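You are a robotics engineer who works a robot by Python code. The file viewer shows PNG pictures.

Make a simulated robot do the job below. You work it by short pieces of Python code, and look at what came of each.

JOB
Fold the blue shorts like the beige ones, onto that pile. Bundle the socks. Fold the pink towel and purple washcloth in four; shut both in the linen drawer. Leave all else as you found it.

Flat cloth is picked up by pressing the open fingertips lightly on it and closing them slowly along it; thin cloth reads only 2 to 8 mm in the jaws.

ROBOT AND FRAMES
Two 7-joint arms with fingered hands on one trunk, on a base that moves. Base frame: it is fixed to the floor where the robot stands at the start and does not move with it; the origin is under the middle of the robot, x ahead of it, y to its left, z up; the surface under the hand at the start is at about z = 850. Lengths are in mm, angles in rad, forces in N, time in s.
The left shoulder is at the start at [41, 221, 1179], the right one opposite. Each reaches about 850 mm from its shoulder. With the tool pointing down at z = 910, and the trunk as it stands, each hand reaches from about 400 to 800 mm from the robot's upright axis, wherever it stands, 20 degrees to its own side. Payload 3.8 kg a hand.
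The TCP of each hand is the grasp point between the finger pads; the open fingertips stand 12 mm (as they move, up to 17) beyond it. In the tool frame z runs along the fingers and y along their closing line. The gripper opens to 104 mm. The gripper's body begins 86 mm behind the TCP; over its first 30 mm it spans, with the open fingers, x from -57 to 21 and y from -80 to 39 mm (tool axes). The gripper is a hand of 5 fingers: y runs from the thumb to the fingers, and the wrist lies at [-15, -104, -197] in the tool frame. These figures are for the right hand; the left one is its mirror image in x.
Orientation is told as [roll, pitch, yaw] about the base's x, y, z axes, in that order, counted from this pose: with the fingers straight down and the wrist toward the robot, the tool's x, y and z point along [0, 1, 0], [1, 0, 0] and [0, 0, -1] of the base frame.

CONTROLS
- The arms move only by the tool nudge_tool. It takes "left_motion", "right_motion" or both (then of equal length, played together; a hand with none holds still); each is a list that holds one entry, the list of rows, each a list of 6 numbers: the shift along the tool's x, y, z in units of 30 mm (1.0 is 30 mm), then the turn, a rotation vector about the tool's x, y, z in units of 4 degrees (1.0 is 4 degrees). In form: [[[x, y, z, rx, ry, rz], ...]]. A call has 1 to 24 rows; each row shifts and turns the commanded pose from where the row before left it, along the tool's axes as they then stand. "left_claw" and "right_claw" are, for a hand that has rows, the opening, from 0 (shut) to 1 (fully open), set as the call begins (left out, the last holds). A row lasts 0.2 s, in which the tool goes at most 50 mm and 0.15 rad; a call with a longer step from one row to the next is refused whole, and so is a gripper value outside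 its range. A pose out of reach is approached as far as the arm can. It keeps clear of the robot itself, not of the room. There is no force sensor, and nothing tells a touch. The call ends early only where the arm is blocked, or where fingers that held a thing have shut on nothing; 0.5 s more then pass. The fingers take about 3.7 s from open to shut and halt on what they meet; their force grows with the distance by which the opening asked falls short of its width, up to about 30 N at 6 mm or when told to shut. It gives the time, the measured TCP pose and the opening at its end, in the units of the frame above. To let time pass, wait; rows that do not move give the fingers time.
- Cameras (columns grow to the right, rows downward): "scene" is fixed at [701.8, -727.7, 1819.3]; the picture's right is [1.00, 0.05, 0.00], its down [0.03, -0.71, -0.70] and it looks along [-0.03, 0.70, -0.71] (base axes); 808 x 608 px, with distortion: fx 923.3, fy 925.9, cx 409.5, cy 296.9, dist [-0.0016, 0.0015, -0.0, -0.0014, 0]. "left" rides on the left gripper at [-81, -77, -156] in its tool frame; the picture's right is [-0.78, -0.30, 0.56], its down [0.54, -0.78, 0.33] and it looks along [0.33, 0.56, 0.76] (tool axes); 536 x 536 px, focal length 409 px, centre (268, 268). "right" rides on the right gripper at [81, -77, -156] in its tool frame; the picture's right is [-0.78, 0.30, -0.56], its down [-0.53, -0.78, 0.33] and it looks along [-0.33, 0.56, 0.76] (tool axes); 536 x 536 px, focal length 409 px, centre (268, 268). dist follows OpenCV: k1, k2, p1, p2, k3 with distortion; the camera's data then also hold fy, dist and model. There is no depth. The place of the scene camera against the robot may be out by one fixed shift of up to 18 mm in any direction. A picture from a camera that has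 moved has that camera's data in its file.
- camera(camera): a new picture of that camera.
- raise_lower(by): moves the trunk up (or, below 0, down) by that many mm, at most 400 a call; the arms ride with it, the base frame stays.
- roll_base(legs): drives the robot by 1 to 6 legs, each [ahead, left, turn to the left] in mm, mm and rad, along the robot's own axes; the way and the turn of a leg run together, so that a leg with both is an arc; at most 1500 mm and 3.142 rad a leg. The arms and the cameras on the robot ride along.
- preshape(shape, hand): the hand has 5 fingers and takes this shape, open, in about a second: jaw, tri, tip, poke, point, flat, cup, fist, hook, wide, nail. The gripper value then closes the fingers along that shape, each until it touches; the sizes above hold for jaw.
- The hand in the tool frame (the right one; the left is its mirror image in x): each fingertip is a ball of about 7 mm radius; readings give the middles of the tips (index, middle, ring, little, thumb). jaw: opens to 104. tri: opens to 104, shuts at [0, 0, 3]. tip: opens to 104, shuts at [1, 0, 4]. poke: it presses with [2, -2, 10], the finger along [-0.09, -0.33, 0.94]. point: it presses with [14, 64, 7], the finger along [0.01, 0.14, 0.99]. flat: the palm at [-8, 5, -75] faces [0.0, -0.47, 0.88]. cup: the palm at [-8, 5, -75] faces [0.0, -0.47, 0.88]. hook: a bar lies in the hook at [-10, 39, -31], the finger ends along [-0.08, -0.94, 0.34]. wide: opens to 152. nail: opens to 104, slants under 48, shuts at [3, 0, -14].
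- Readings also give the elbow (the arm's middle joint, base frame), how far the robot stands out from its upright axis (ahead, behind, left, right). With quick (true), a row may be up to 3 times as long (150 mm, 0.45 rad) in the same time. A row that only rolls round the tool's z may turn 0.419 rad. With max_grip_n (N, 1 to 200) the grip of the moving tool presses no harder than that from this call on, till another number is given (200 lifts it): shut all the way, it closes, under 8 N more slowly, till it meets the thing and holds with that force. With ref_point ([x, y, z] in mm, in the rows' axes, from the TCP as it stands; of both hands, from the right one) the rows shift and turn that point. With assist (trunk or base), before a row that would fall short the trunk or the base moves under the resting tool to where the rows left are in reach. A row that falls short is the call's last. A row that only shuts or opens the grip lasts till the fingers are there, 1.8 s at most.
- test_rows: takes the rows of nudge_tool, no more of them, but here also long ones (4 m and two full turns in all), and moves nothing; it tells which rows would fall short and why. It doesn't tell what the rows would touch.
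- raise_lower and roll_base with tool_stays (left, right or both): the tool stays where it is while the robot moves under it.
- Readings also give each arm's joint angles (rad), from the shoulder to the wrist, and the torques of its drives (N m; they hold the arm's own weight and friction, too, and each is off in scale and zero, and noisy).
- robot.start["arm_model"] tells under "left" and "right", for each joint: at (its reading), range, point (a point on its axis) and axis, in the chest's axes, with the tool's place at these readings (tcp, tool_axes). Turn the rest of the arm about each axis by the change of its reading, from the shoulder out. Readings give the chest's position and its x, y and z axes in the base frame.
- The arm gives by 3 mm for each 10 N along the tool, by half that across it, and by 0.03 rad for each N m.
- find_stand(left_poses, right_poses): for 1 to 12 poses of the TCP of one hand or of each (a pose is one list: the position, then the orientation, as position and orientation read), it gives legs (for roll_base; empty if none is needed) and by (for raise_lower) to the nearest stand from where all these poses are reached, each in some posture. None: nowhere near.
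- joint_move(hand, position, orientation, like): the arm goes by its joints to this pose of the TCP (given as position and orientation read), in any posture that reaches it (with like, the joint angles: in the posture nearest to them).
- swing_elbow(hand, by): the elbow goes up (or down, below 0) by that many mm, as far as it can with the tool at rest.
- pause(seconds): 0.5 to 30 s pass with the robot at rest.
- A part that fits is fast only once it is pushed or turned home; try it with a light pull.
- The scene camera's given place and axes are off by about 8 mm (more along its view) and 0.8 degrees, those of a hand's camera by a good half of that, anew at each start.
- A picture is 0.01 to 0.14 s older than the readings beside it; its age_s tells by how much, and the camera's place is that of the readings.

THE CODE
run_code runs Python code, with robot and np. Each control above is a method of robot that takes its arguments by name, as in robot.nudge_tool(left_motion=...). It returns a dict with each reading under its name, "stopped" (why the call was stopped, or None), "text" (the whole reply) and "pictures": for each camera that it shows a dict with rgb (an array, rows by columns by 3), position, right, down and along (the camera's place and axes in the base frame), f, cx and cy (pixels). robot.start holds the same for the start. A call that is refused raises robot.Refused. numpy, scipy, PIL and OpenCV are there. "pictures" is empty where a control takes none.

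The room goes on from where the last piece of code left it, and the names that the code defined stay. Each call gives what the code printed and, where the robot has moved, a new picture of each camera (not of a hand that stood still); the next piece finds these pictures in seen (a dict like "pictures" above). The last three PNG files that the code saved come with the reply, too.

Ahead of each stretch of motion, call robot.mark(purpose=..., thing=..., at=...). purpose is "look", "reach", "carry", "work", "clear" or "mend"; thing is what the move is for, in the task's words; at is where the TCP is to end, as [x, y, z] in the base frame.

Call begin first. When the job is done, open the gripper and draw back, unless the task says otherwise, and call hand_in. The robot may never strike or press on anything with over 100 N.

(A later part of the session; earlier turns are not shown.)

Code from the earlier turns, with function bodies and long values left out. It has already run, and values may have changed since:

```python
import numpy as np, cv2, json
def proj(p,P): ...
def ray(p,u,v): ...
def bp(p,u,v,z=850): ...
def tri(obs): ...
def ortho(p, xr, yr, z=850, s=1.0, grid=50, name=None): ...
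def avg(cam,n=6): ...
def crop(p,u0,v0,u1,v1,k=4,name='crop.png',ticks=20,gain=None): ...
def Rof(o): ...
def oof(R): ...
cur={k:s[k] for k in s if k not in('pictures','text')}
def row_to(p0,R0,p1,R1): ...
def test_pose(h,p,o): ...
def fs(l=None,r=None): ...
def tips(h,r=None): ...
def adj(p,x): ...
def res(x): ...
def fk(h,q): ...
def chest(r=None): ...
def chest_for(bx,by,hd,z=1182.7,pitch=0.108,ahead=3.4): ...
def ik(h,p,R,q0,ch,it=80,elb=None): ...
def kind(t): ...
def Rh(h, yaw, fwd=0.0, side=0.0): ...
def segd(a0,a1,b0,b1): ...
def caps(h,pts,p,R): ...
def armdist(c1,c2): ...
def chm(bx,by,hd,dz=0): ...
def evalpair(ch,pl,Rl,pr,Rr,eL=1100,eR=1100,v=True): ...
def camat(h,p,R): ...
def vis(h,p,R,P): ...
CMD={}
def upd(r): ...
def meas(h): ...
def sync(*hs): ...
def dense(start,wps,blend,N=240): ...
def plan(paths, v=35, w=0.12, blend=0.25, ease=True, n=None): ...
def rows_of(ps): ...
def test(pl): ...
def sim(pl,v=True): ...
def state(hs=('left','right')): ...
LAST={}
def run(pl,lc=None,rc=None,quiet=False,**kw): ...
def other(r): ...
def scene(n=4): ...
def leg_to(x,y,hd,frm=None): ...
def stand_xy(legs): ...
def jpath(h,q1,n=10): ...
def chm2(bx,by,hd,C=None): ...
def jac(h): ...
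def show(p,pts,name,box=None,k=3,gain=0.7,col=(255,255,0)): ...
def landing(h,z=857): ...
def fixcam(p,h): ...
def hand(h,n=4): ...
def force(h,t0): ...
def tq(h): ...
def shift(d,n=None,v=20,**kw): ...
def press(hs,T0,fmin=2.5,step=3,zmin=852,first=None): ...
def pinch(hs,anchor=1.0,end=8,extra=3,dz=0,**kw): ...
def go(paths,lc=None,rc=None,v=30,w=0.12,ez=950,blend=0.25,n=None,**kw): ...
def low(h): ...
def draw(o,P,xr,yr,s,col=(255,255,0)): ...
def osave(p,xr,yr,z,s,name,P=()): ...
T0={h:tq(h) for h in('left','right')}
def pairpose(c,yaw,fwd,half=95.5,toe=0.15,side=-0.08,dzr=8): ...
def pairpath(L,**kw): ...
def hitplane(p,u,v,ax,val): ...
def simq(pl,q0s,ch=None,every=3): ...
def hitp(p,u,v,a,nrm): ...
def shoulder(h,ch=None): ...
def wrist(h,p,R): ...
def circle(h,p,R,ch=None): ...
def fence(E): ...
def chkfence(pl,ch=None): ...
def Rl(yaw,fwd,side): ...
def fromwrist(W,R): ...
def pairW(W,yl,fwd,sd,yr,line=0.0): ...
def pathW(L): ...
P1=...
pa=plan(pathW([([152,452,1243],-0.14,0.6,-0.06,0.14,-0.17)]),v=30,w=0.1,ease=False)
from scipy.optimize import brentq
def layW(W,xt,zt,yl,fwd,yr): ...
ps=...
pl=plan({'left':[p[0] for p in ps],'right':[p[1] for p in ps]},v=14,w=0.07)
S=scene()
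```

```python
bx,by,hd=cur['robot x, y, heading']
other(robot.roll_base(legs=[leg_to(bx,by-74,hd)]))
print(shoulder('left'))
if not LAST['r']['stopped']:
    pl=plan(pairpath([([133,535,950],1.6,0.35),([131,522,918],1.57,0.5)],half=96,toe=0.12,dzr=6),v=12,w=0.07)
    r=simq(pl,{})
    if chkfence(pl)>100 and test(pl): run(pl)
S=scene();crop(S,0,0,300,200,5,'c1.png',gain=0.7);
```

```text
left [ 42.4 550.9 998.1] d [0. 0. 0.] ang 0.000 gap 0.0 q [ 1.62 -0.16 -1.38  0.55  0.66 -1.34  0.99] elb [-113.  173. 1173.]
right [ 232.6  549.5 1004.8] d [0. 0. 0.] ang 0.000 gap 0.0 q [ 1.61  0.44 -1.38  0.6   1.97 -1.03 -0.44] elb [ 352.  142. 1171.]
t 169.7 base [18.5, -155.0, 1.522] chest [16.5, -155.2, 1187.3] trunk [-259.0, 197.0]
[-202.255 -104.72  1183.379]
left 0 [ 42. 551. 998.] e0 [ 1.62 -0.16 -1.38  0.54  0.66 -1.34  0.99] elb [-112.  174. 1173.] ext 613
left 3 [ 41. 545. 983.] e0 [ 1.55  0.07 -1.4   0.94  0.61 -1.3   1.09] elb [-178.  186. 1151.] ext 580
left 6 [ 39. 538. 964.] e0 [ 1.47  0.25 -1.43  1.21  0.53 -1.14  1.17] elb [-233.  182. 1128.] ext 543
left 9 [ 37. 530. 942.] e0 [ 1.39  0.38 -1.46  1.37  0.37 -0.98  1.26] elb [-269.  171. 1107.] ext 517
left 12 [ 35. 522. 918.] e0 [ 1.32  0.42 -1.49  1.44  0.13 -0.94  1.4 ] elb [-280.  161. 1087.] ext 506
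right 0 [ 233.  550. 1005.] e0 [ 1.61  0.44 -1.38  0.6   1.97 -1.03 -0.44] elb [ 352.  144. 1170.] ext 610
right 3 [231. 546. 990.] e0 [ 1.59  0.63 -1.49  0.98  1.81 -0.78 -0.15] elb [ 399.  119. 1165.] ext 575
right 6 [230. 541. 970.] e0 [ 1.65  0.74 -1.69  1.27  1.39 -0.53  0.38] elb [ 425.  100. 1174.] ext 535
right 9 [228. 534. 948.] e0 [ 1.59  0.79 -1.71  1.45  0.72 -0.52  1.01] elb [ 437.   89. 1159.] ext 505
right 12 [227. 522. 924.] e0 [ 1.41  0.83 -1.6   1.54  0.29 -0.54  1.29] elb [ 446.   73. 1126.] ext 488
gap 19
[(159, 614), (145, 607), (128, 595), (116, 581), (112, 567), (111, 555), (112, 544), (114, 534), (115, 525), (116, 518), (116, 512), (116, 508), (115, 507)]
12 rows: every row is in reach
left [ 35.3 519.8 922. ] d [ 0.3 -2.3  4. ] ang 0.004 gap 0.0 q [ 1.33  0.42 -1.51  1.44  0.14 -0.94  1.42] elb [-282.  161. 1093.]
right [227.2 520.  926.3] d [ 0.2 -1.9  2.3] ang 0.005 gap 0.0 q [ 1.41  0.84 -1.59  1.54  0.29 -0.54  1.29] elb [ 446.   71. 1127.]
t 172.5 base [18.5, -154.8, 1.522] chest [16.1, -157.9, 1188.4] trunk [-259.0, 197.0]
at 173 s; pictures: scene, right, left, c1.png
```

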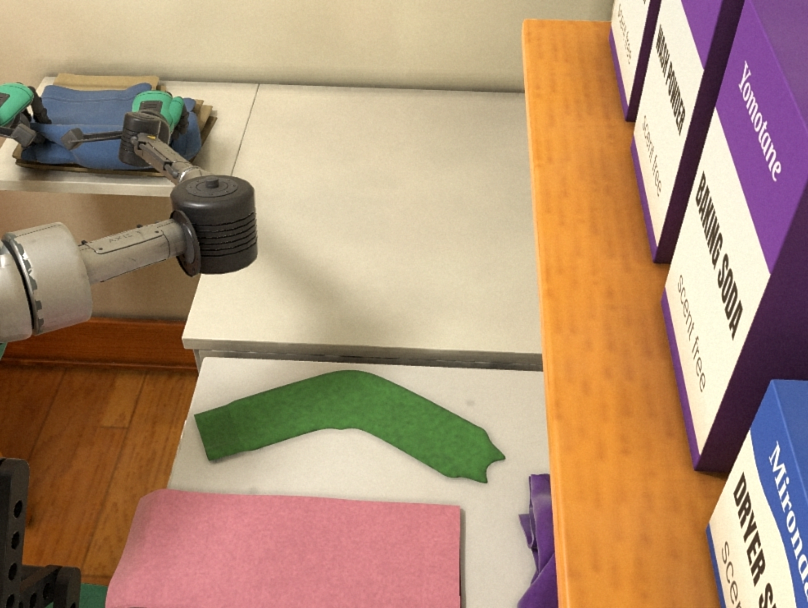

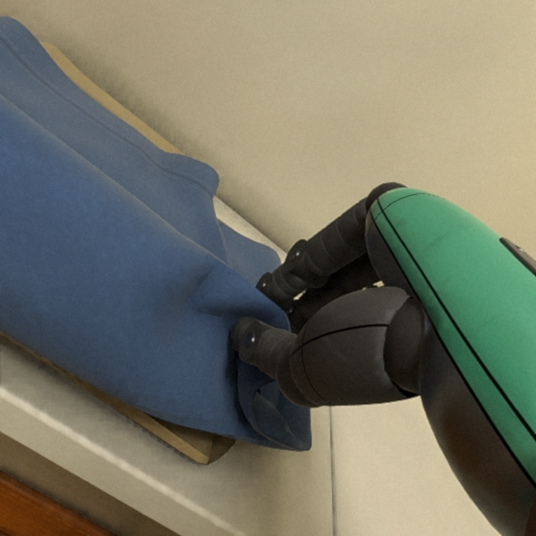

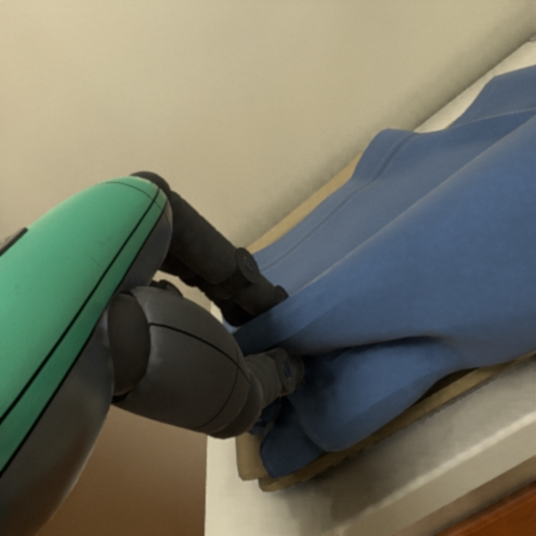

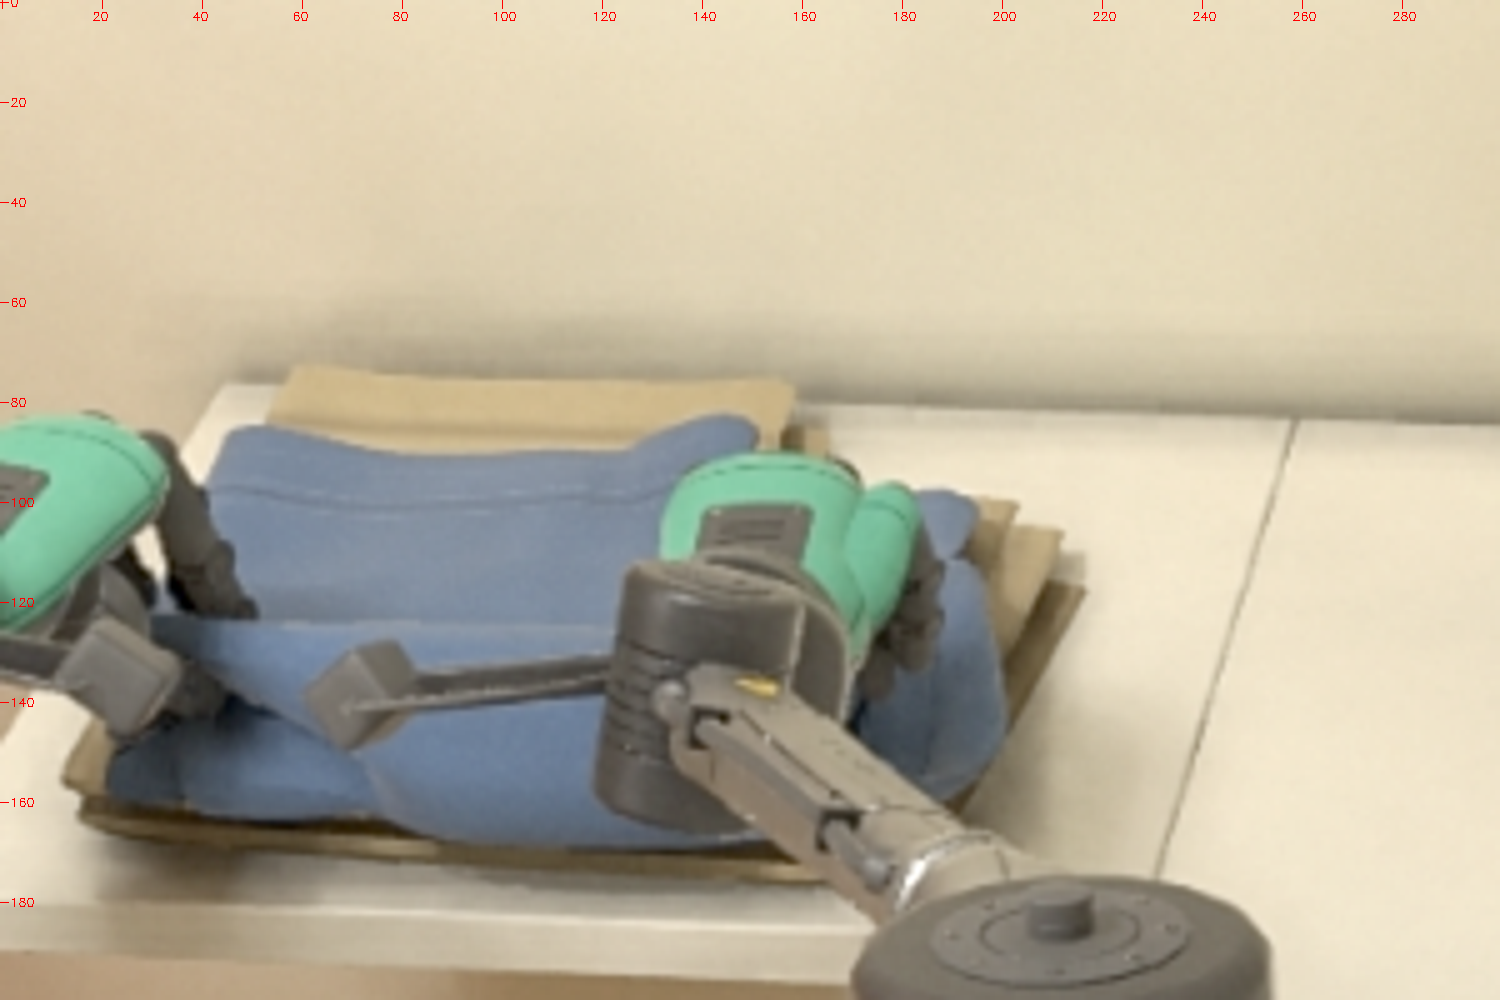

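```python
L5=hand('left');R5=hand('right')
crop(R5,0,0,400,500,2,'c1.png');crop(L5,180,30,536,520,2,'c2.png')
print('waist R corner',tri([(R5,219,178),(S,150,84)]))
print('beige top fold R',tri([(R5,206,463),(S,173,175)]))
print('beige top fold L',tri([(L5,240,478),(S,12,156)]),'low',tri([(L5,262,490),(S,15.5,163.5)]))
print('waist R corner L-R',tri([(R5,219,178),(L5,385,130)]))
```

```text
waist R corner (array([168.2, 698.3, 907.3]), array([5.4, 5.4]))
beige top fold R (array([248.8, 506. , 851.5]), array([1.2, 1.2]))
beige top fold L (array([ -5.6, 479.6, 899.5]), array([1.4, 1.4])) low (array([ -9.2, 486.6, 878.6]), array([1.9, 1.9]))
waist R corner L-R (array([164.4, 712.5, 902.3]), array([4.4, 4.4]))
at 173 s; pictures: c1.png, c2.png
```

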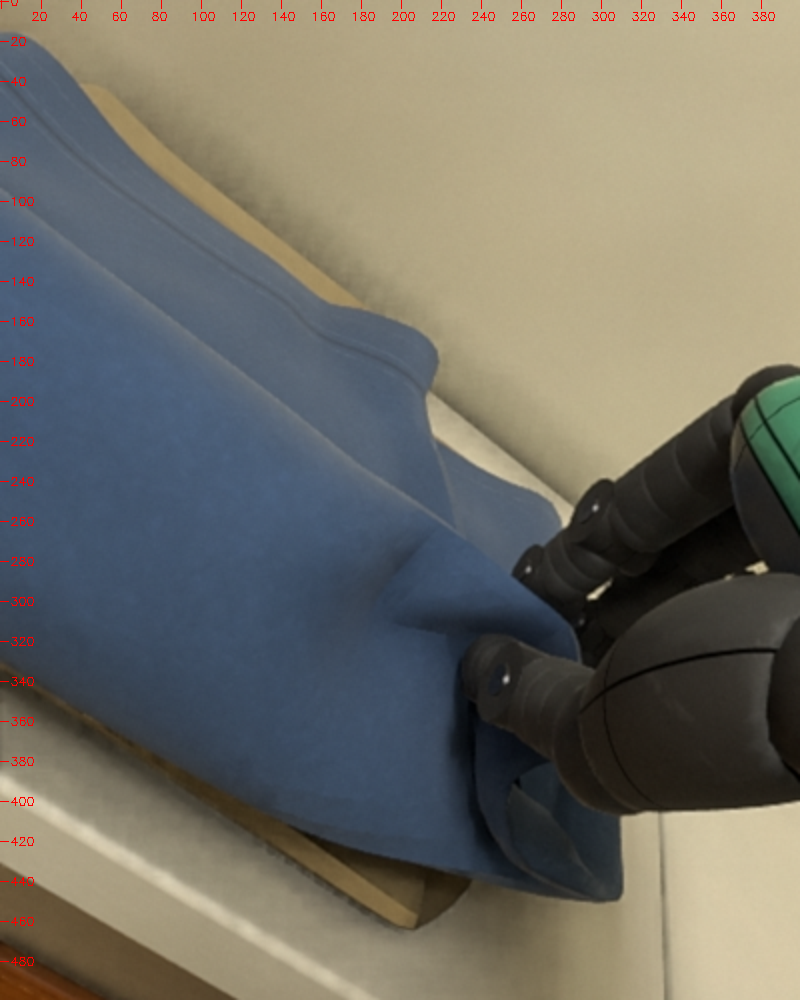

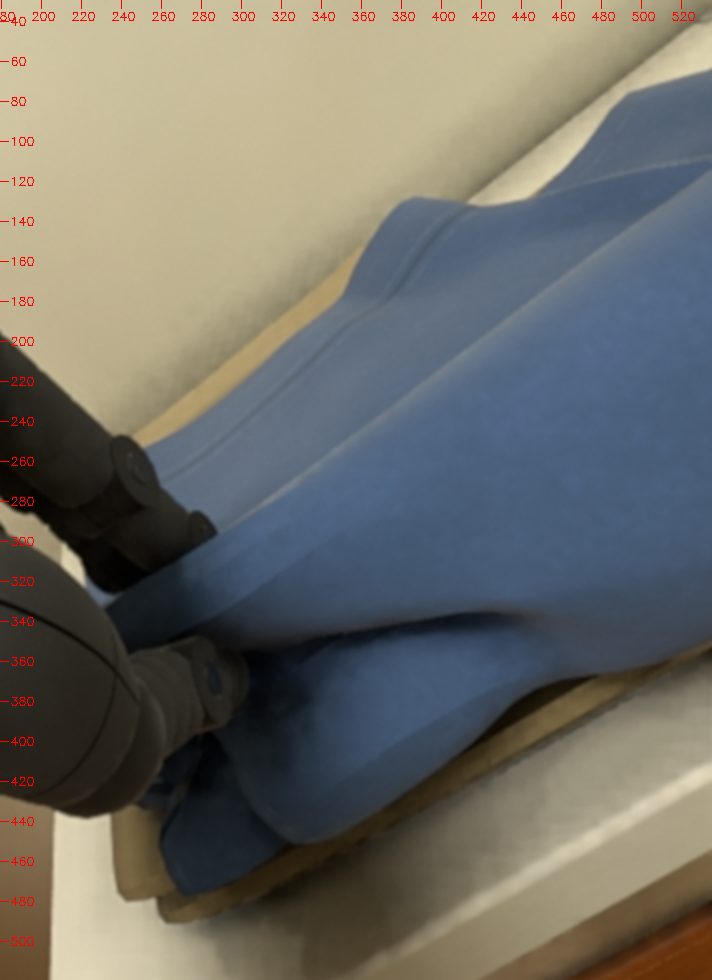

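```python
def layW(W,xt,zt,yl,fwd,yr,span=193):
    f=lambda sd: fromwrist(W,Rh('left',1.57+yl,fwd,sd))[0]-xt
    sd=brentq(f,-0.6,0.6);RLx=Rh('left',1.57+yl,fwd,sd);p=fromwrist(W,RLx);p[2]=zt
    return (p,RLx),(p+[span,0,6],Rh('right',1.57+yr,fwd,-sd-0.12))
def mk(ps): return {'left':[p[0] for p in ps],'right':[p[1] for p in ps]}
robot.mark(purpose='mend',thing='blue shorts: lay them again, square on the pile',at=[48,735,1148])
ps=[layW([40,372,0],38,985,0.05,0.45,0.3),layW([70,420,0],44,1075,0.18,0.65,0.38),layW([82,438,0],48,1150,0.22,1.0,0.42)]
pl=plan(mk(ps),v=16,w=0.07)
r=simq(pl,{})
if chkfence(pl)>100 and test(pl) and run(pl):
    bx,by,hd=cur['robot x, y, heading']
    other(robot.roll_base(legs=[leg_to(17,by+78,hd)]))
for h in T0: print(h,cur[h+'_fingertips'])
S=scene();crop(S,0,0,300,200,5,'c1.png',gain=0.7);
```

```text
left 0 [ 35. 522. 918.] e0 [ 1.33  0.41 -1.51  1.42  0.14 -0.93  1.42] elb [-279.  160. 1092.] ext 509
left 3 [ 36. 536. 950.] e0 [ 1.39  0.33 -1.49  1.35  0.23 -1.05  1.37] elb [-257.  171. 1108.] ext 521
left 6 [ 38. 557. 991.] e0 [ 1.47  0.23 -1.46  1.21  0.28 -1.16  1.33] elb [-225.  180. 1128.] ext 543
left 9 [  41.  585. 1028.] e0 [ 1.52  0.14 -1.45  1.07  0.24 -1.15  1.34] elb [-200.  183. 1143.] ext 564
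left 12 [  43.  612. 1065.] e0 [ 1.57  0.04 -1.45  0.89  0.19 -1.1   1.37] elb [-171.  183. 1158.] ext 585
left 15 [  46.  635. 1105.] e0 [ 1.61 -0.04 -1.49  0.75  0.06 -1.04  1.46] elb [-147.  180. 1169.] ext 599
left 18 [  48.  655. 1144.] e0 [ 1.64 -0.14 -1.55  0.56 -0.11 -0.96  1.62] elb [-120.  174. 1175.] ext 612
left 19 [  48.  658. 1150.] e0 [ 1.64 -0.16 -1.56  0.51 -0.13 -0.94  1.65] elb [-113.  172. 1176.] ext 615
right 0 [227. 522. 924.] e0 [ 1.41  0.83 -1.59  1.52  0.3  -0.53  1.29] elb [ 444.   72. 1126.] ext 490
right 3 [229. 536. 956.] e0 [ 1.6   0.82 -1.76  1.42  0.7  -0.33  1.04] elb [ 443.   81. 1163.] ext 509
right 6 [231. 557. 997.] e0 [ 1.78  0.75 -1.93  1.25  1.82 -0.19  0.06] elb [ 429.   94. 1198.] ext 538
right 9 [ 234.  585. 1034.] e0 [ 1.64  0.71 -1.64  1.09  2.01 -0.31 -0.31] elb [ 418.  103. 1174.] ext 561
right 12 [ 236.  612. 1071.] e0 [ 1.57  0.62 -1.42  0.91  2.13 -0.39 -0.59] elb [ 396.  117. 1162.] ext 583
right 15 [ 239.  635. 1111.] e0 [ 1.5   0.52 -1.17  0.76  2.25 -0.43 -0.92] elb [ 375.  128. 1150.] ext 598
right 18 [ 241.  655. 1150.] e0 [ 1.47  0.39 -0.88  0.55  2.38 -0.51 -1.31] elb [ 342.  143. 1146.] ext 613
right 19 [ 241.  658. 1156.] e0 [ 1.48  0.36 -0.84  0.5   2.4  -0.54 -1.38] elb [ 334.  146. 1149.] ext 616
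gap 19
[(118, 510), (117, 511), (117, 516), (116, 522), (116, 529), (115, 536), (114, 544), (114, 551), (114, 558), (114, 565), (116, 572), (118, 579), (122, 586), (127, 592), (131, 596), (135, 600), (140, 604), (147, 608), (156, 613), (162, 615)]
19 rows: every row is in reach
left [  48.1  656.6 1151.1] d [ 0.1 -1.2  1.1] ang 0.006 gap 0.0 q [ 1.63 -0.14 -1.53  0.56 -0.17 -0.97  1.64] elb [-119.  175. 1174.]
right [ 240.5  656.7 1156.9] d [-0.5 -1.1  0.9] ang 0.001 gap 0.0 q [ 1.45  0.38 -0.8   0.56  2.33 -0.52 -1.33] elb [ 341.  144. 1142.]
t 176.8 base [18.5, -154.8, 1.522] chest [16.6, -156.0, 1187.8] trunk [-259.0, 197.0]
left [  48.1  735.9 1149.4] d [0. 0. 0.] ang 0.000 gap 0.0 q [ 1.63 -0.14 -1.52  0.56 -0.16 -0.97  1.63] elb [-120.  253. 1174.]
right [ 241.2  735.7 1154.9] d [0. 0. 0.] ang 0.000 gap 0.0 q [ 1.45  0.38 -0.8   0.56  2.33 -0.52 -1.33] elb [ 339.  221. 1142.]
t 178.7 base [16.3, -78.1, 1.522] chest [15.5, -77.0, 1188.1] trunk [-260.0, 197.0]
left [[-6.5, 3.6, 4.2], [9.4, 5.2, 2.4], [27.0, 2.1, 1.0], [42.6, 1.8, -12.0], [2.6, -14.2, 3.2]]
right [[6.6, 14.3, 7.3], [-11.1, 0.3, 1.1], [-26.3, 0.0, 0.0], [-41.7, 2.1, -11.8], [8.1, -1.6, 1.4]]
at 179 s; pictures: scene, right, left, c1.png
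```

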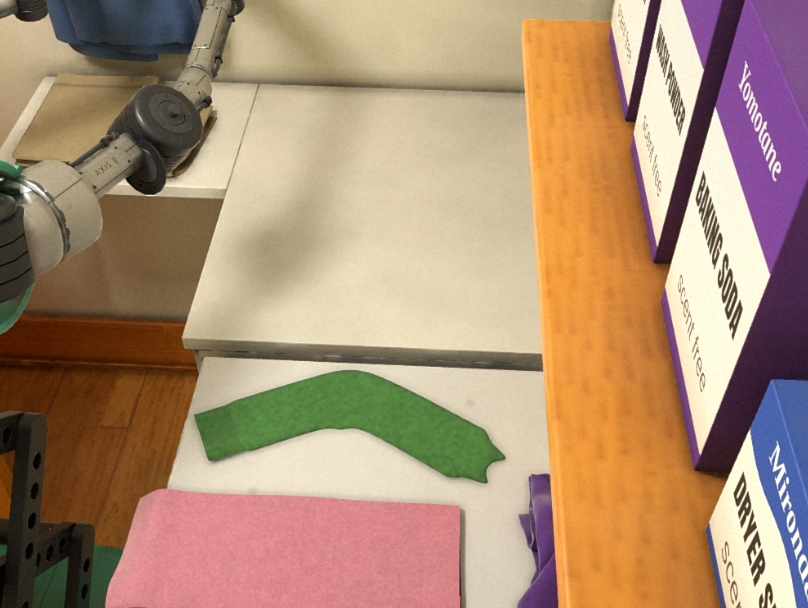

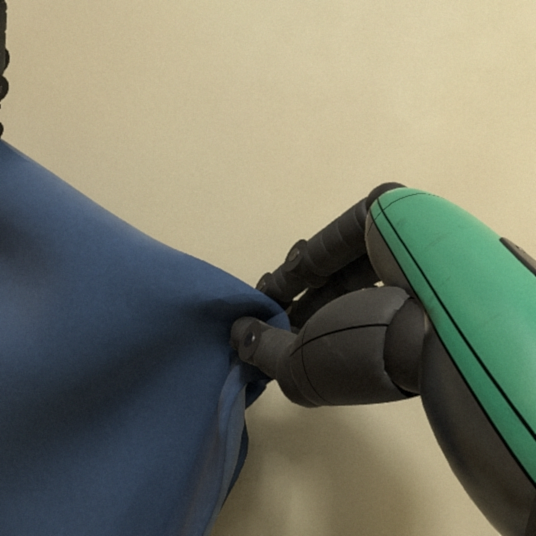

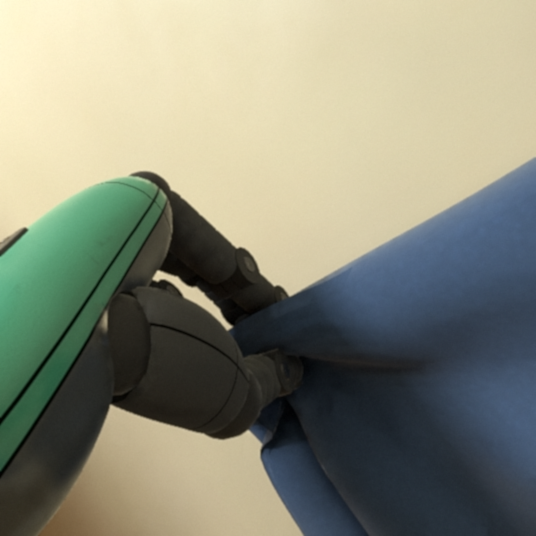

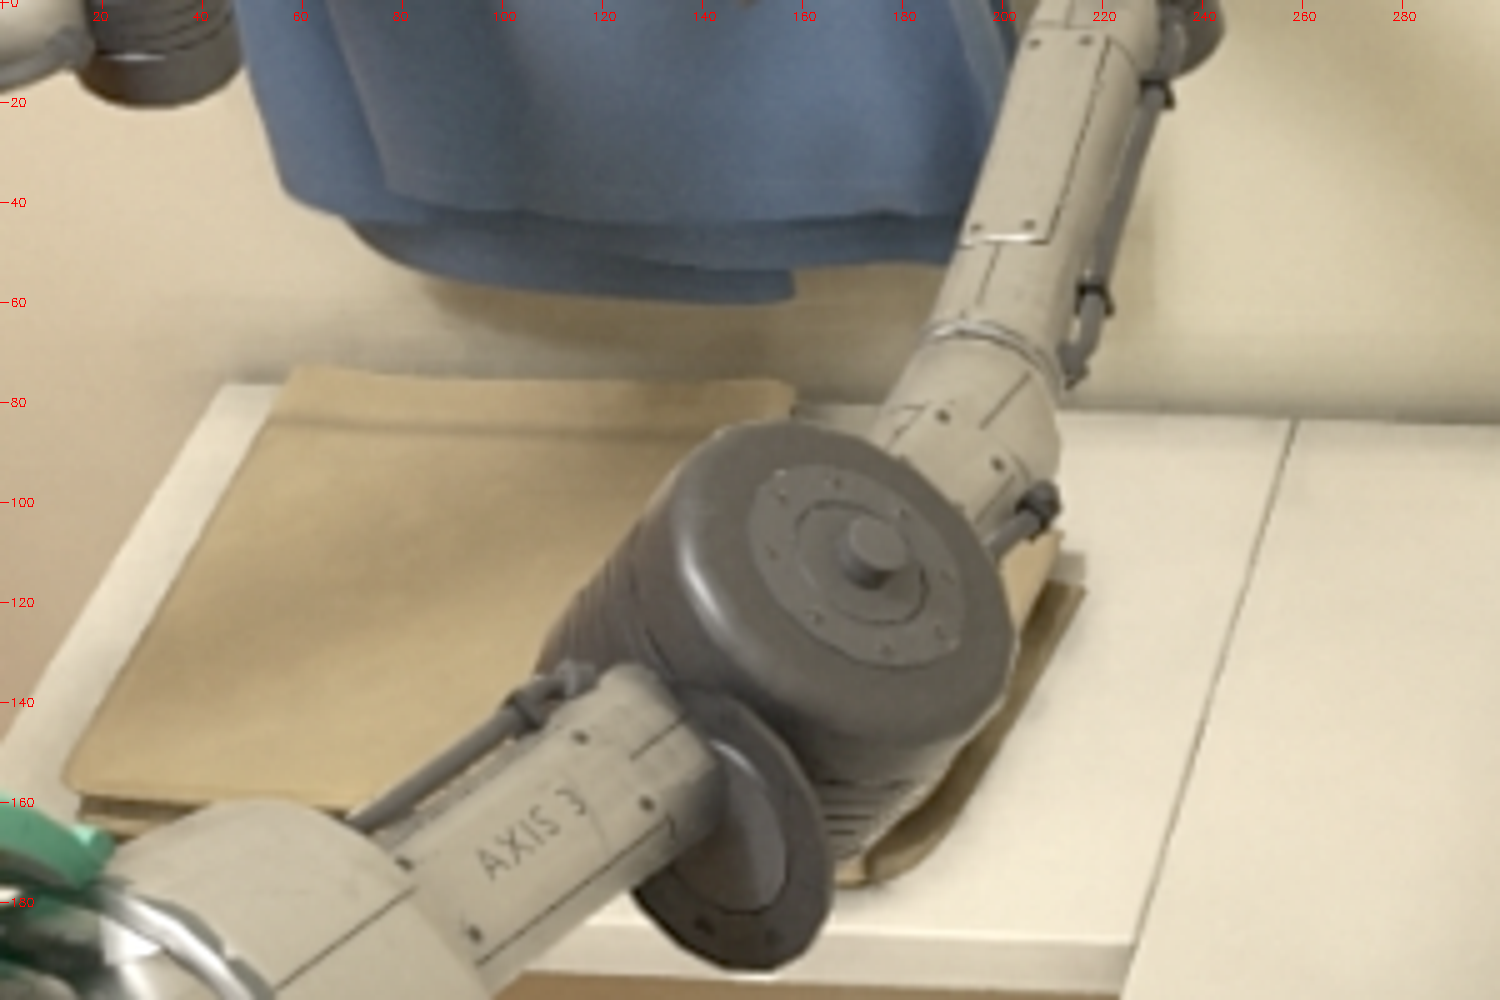

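```python
robot.mark(purpose='carry',thing='blue shorts, onto the beige pile',at=[37,518,912])
ps=[layW([85,516,0],47,1122,0.22,0.85,0.42),layW([85,516,0],45,1094,0.22,0.6,0.43),layW([85,516,0],43,1022,0.22,0.48,0.44)]
pl=plan(mk(ps),v=12,w=0.07)
r=simq(pl,{})
if chkfence(pl)>98 and test(pl) and run(pl):
    S=scene();crop(S,0,0,300,200,5,'c2.png',gain=0.7)
    bx,by,hd=cur['robot x, y, heading']
    other(robot.roll_base(legs=[leg_to(17,by-64,hd)]))
print(shoulder('left'))
S=scene();crop(S,0,0,300,200,5,'c1.png',gain=0.7);
```

```text
left 0 [  48.  736. 1149.] e0 [ 1.63 -0.14 -1.53  0.56 -0.16 -0.97  1.63] elb [-119.  255. 1173.] ext 613
left 3 [  47.  730. 1124.] e0 [ 1.62 -0.15 -1.46  0.55 -0.03 -0.99  1.49] elb [-116.  254. 1173.] ext 613
left 6 [  45.  714. 1101.] e0 [ 1.63 -0.15 -1.37  0.56  0.15 -1.05  1.29] elb [-116.  254. 1176.] ext 613
left 9 [  44.  704. 1070.] e0 [ 1.6  -0.16 -1.34  0.54  0.21 -1.08  1.23] elb [-114.  253. 1170.] ext 613
left 12 [  43.  698. 1037.] e0 [ 1.56 -0.16 -1.34  0.53  0.23 -1.08  1.22] elb [-113.  252. 1159.] ext 614
left 14 [  43.  695. 1022.] e0 [ 1.55 -0.17 -1.34  0.52  0.23 -1.08  1.22] elb [-111.  251. 1154.] ext 614
right 0 [ 241.  736. 1155.] e0 [ 1.45  0.37 -0.8   0.55  2.33 -0.53 -1.33] elb [ 339.  224. 1142.] ext 613
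right 3 [ 240.  730. 1130.] e0 [ 1.5   0.39 -0.94  0.53  2.25 -0.57 -1.14] elb [ 341.  224. 1152.] ext 614
right 6 [ 238.  714. 1107.] e0 [ 1.57  0.41 -1.13  0.52  2.15 -0.66 -0.87] elb [ 344.  224. 1168.] ext 614
right 9 [ 237.  704. 1076.] e0 [ 1.57  0.4  -1.18  0.5   2.12 -0.71 -0.81] elb [ 341.  225. 1166.] ext 615
right 12 [ 236.  698. 1043.] e0 [ 1.54  0.39 -1.2   0.48  2.12 -0.73 -0.82] elb [ 338.  226. 1157.] ext 616
right 14 [ 236.  695. 1028.] e0 [ 1.53  0.38 -1.2   0.46  2.12 -0.74 -0.82] elb [ 335.  227. 1153.] ext 617
gap 45
[(103, 613), (103, 613), (104, 613), (105, 613), (104, 613), (104, 613), (105, 613), (106, 614), (106, 614), (106, 614), (106, 614), (107, 614), (108, 614), (109, 615), (110, 615)]
14 rows: every row is in reach
left [  43.   693.5 1022.4] d [ 0.  -1.1  0.4] ang 0.004 gap 0.0 q [ 1.56 -0.18 -1.38  0.51  0.27 -1.08  1.23] elb [-110.  249. 1157.]
right [ 236.   693.6 1028.8] d [ 0.  -1.   0.8] ang 0.003 gap 0.0 q [ 1.51  0.37 -1.13  0.45  2.05 -0.76 -0.82] elb [ 333.  225. 1152.]
t 182.2 base [16.3, -78.2, 1.52] chest [15.5, -78.8, 1188.7] trunk [-260.0, 197.0]
left [  43.7  629.8 1021.8] d [0. 0. 0.] ang 0.000 gap 0.0 q [ 1.56 -0.18 -1.38  0.51  0.27 -1.08  1.23] elb [-110.  184. 1157.]
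right [ 236.2  629.7 1027.6] d [0. 0. 0.] ang 0.000 gap 0.0 q [ 1.51  0.38 -1.13  0.46  2.05 -0.75 -0.82] elb [ 335.  160. 1152.]
t 184.2 base [16.4, -144.2, 1.52] chest [15.8, -142.2, 1188.7] trunk [-260.0, 196.0]
[-202.878  -91.388 1184.803]
at 184 s; pictures: scene, right, left, c2.png, c1.png
```

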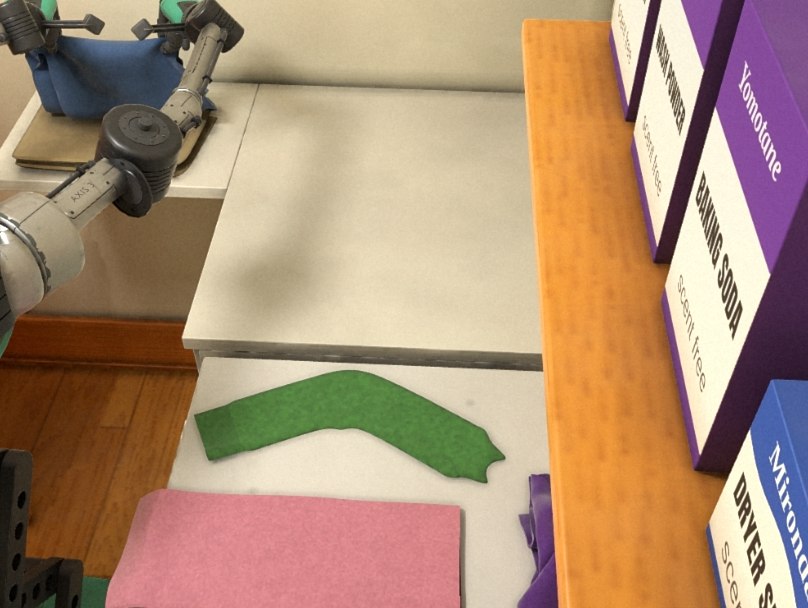

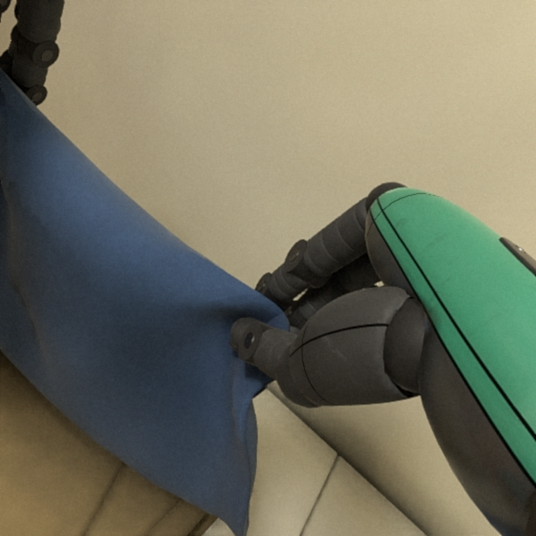

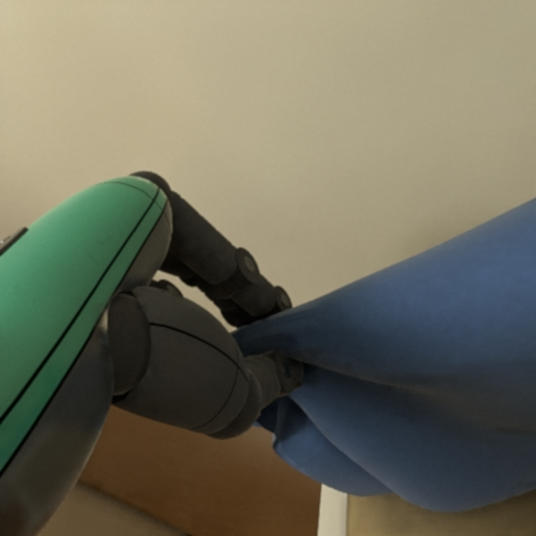

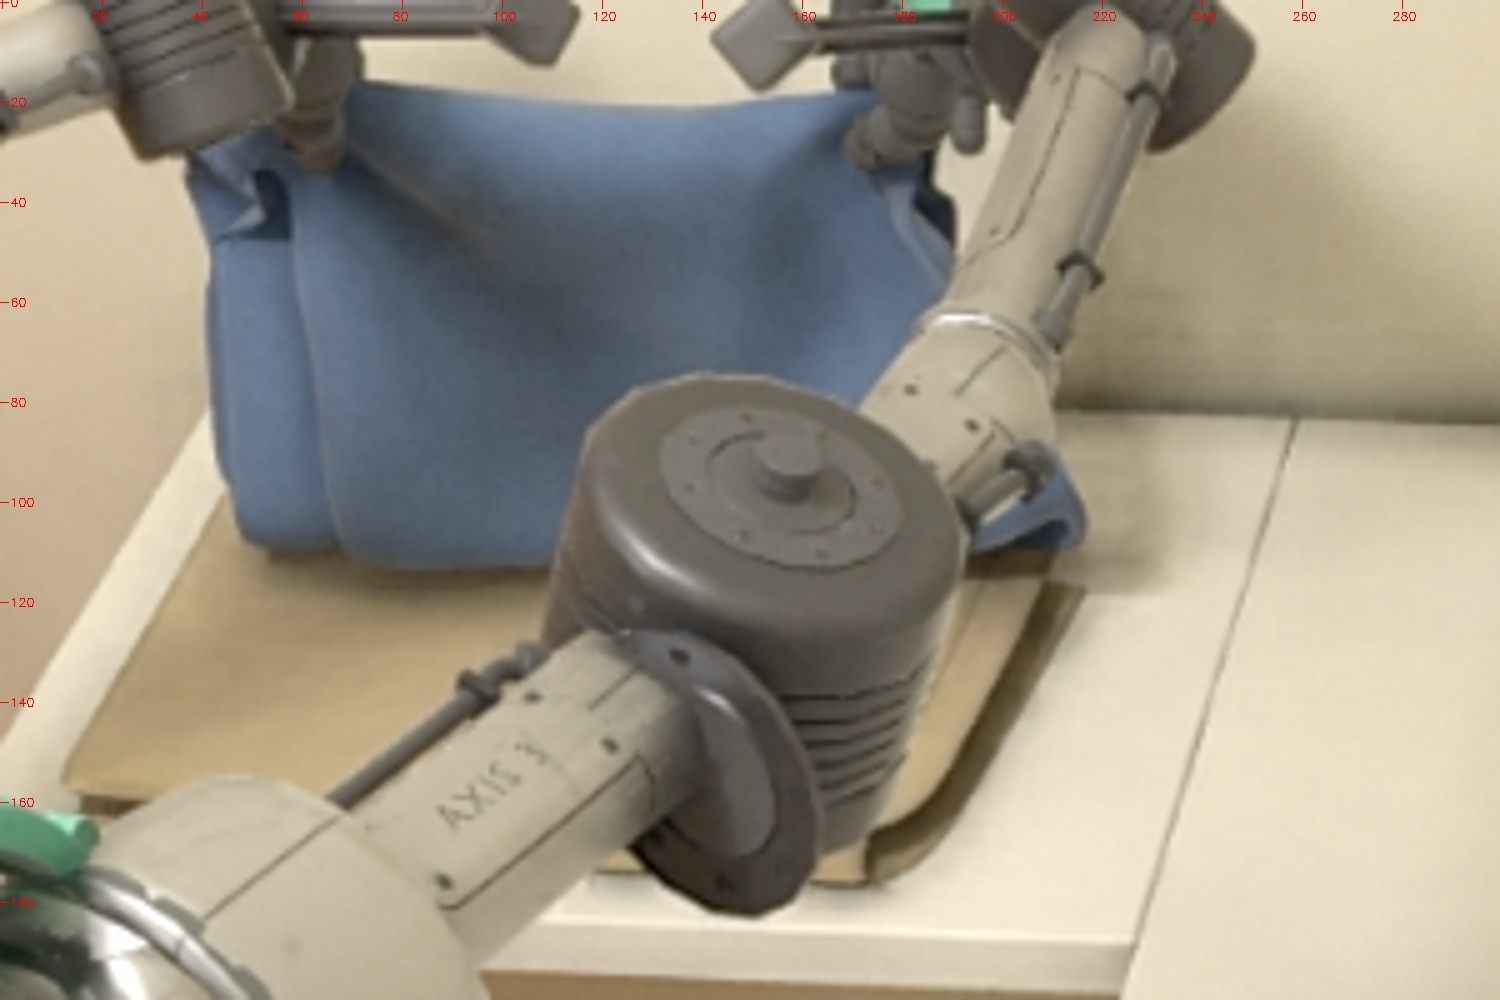

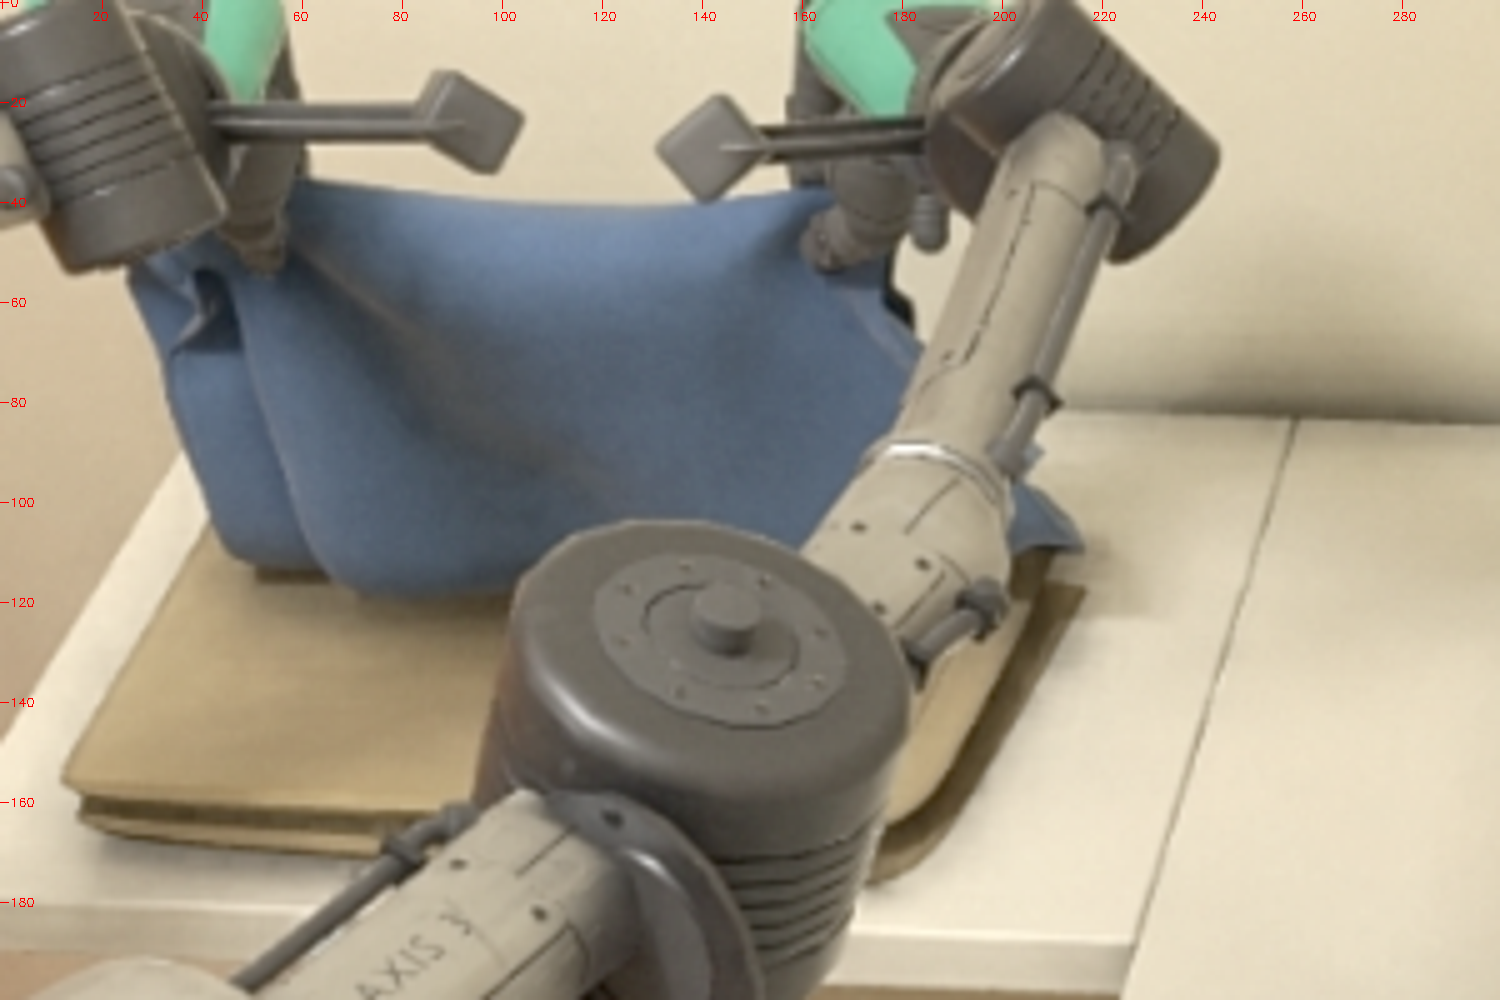

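```python
pl=plan(pairpath([([136,572,962],1.68,0.5),([133,524,920],1.58,0.58)],half=96.5,toe=0.12,dzr=5),v=12,w=0.07)
r=simq(pl,{})
if chkfence(pl)>96 and test(pl): run(pl)
S=scene();crop(S,0,0,300,200,5,'c1.png',gain=0.7);
```

```text
left 0 [  44.  630. 1022.] e0 [ 1.56 -0.18 -1.38  0.5   0.27 -1.07  1.23] elb [-108.  185. 1157.] ext 615
left 3 [  43.  611. 1005.] e0 [ 1.49  0.03 -1.4   0.87  0.25 -1.13  1.28] elb [-167.  196. 1136.] ext 588
left 6 [ 41. 586. 983.] e0 [ 1.43  0.19 -1.41  1.14  0.22 -1.11  1.32] elb [-215.  194. 1117.] ext 555
left 9 [ 40. 562. 962.] e0 [ 1.37  0.31 -1.43  1.31  0.18 -1.06  1.36] elb [-249.  187. 1102.] ext 528
left 12 [ 38. 543. 942.] e0 [ 1.32  0.38 -1.46  1.42  0.09 -1.02  1.41] elb [-270.  178. 1090.] ext 509
left 15 [ 37. 526. 923.] e0 [ 1.27  0.43 -1.48  1.5  -0.   -0.99  1.47] elb [-284.  170. 1078.] ext 495
left 16 [ 37. 523. 920.] e0 [ 1.27  0.44 -1.49  1.51 -0.02 -0.99  1.48] elb [-286.  168. 1077.] ext 493
right 0 [ 236.  630. 1028.] e0 [ 1.51  0.37 -1.13  0.46  2.05 -0.75 -0.82] elb [ 334.  161. 1151.] ext 617
right 3 [ 235.  616. 1011.] e0 [ 1.46  0.56 -1.28  0.84  1.9  -0.54 -0.5 ] elb [ 382.  137. 1138.] ext 590
right 6 [233. 599. 988.] e0 [ 1.54  0.68 -1.57  1.11  1.54 -0.32  0.06] elb [ 412.  120. 1152.] ext 559
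right 9 [232. 580. 967.] e0 [ 1.49  0.75 -1.56  1.3   0.81 -0.35  0.75] elb [ 428.  106. 1142.] ext 530
right 12 [231. 554. 947.] e0 [ 1.31  0.81 -1.4   1.46  0.43 -0.45  1.01] elb [ 441.   85. 1110.] ext 503
right 15 [230. 529. 928.] e0 [ 1.15  0.86 -1.29  1.58  0.18 -0.53  1.18] elb [ 450.   64. 1086.] ext 478
right 16 [229. 525. 925.] e0 [ 1.13  0.86 -1.28  1.6   0.14 -0.54  1.2 ] elb [ 451.   61. 1083.] ext 475
gap 20
[(153, 616), (139, 610), (122, 600), (109, 588), (102, 577), (99, 566), (98, 555), (98, 545), (99, 536), (100, 528), (100, 521), (101, 515), (101, 509), (102, 504), (102, 499), (102, 495), (102, 493)]
16 rows: every row is in reach
left [ 36.2 522.  921.4] d [-0.3 -1.1  1.4] ang 0.005 gap 0.0 q [ 1.3   0.44 -1.53  1.51  0.   -1.    1.5 ] elb [-287.  170. 1085.]
right [229.7 524.  926.3] d [ 0.2 -0.9  1.3] ang 0.007 gap 0.0 q [ 1.13  0.86 -1.27  1.6   0.15 -0.53  1.19] elb [ 451.   59. 1082.]
t 188.3 base [16.5, -144.0, 1.518] chest [15.9, -143.6, 1188.1] trunk [-260.0, 196.0]
at 188 s; pictures: scene, right, left, c1.png
```

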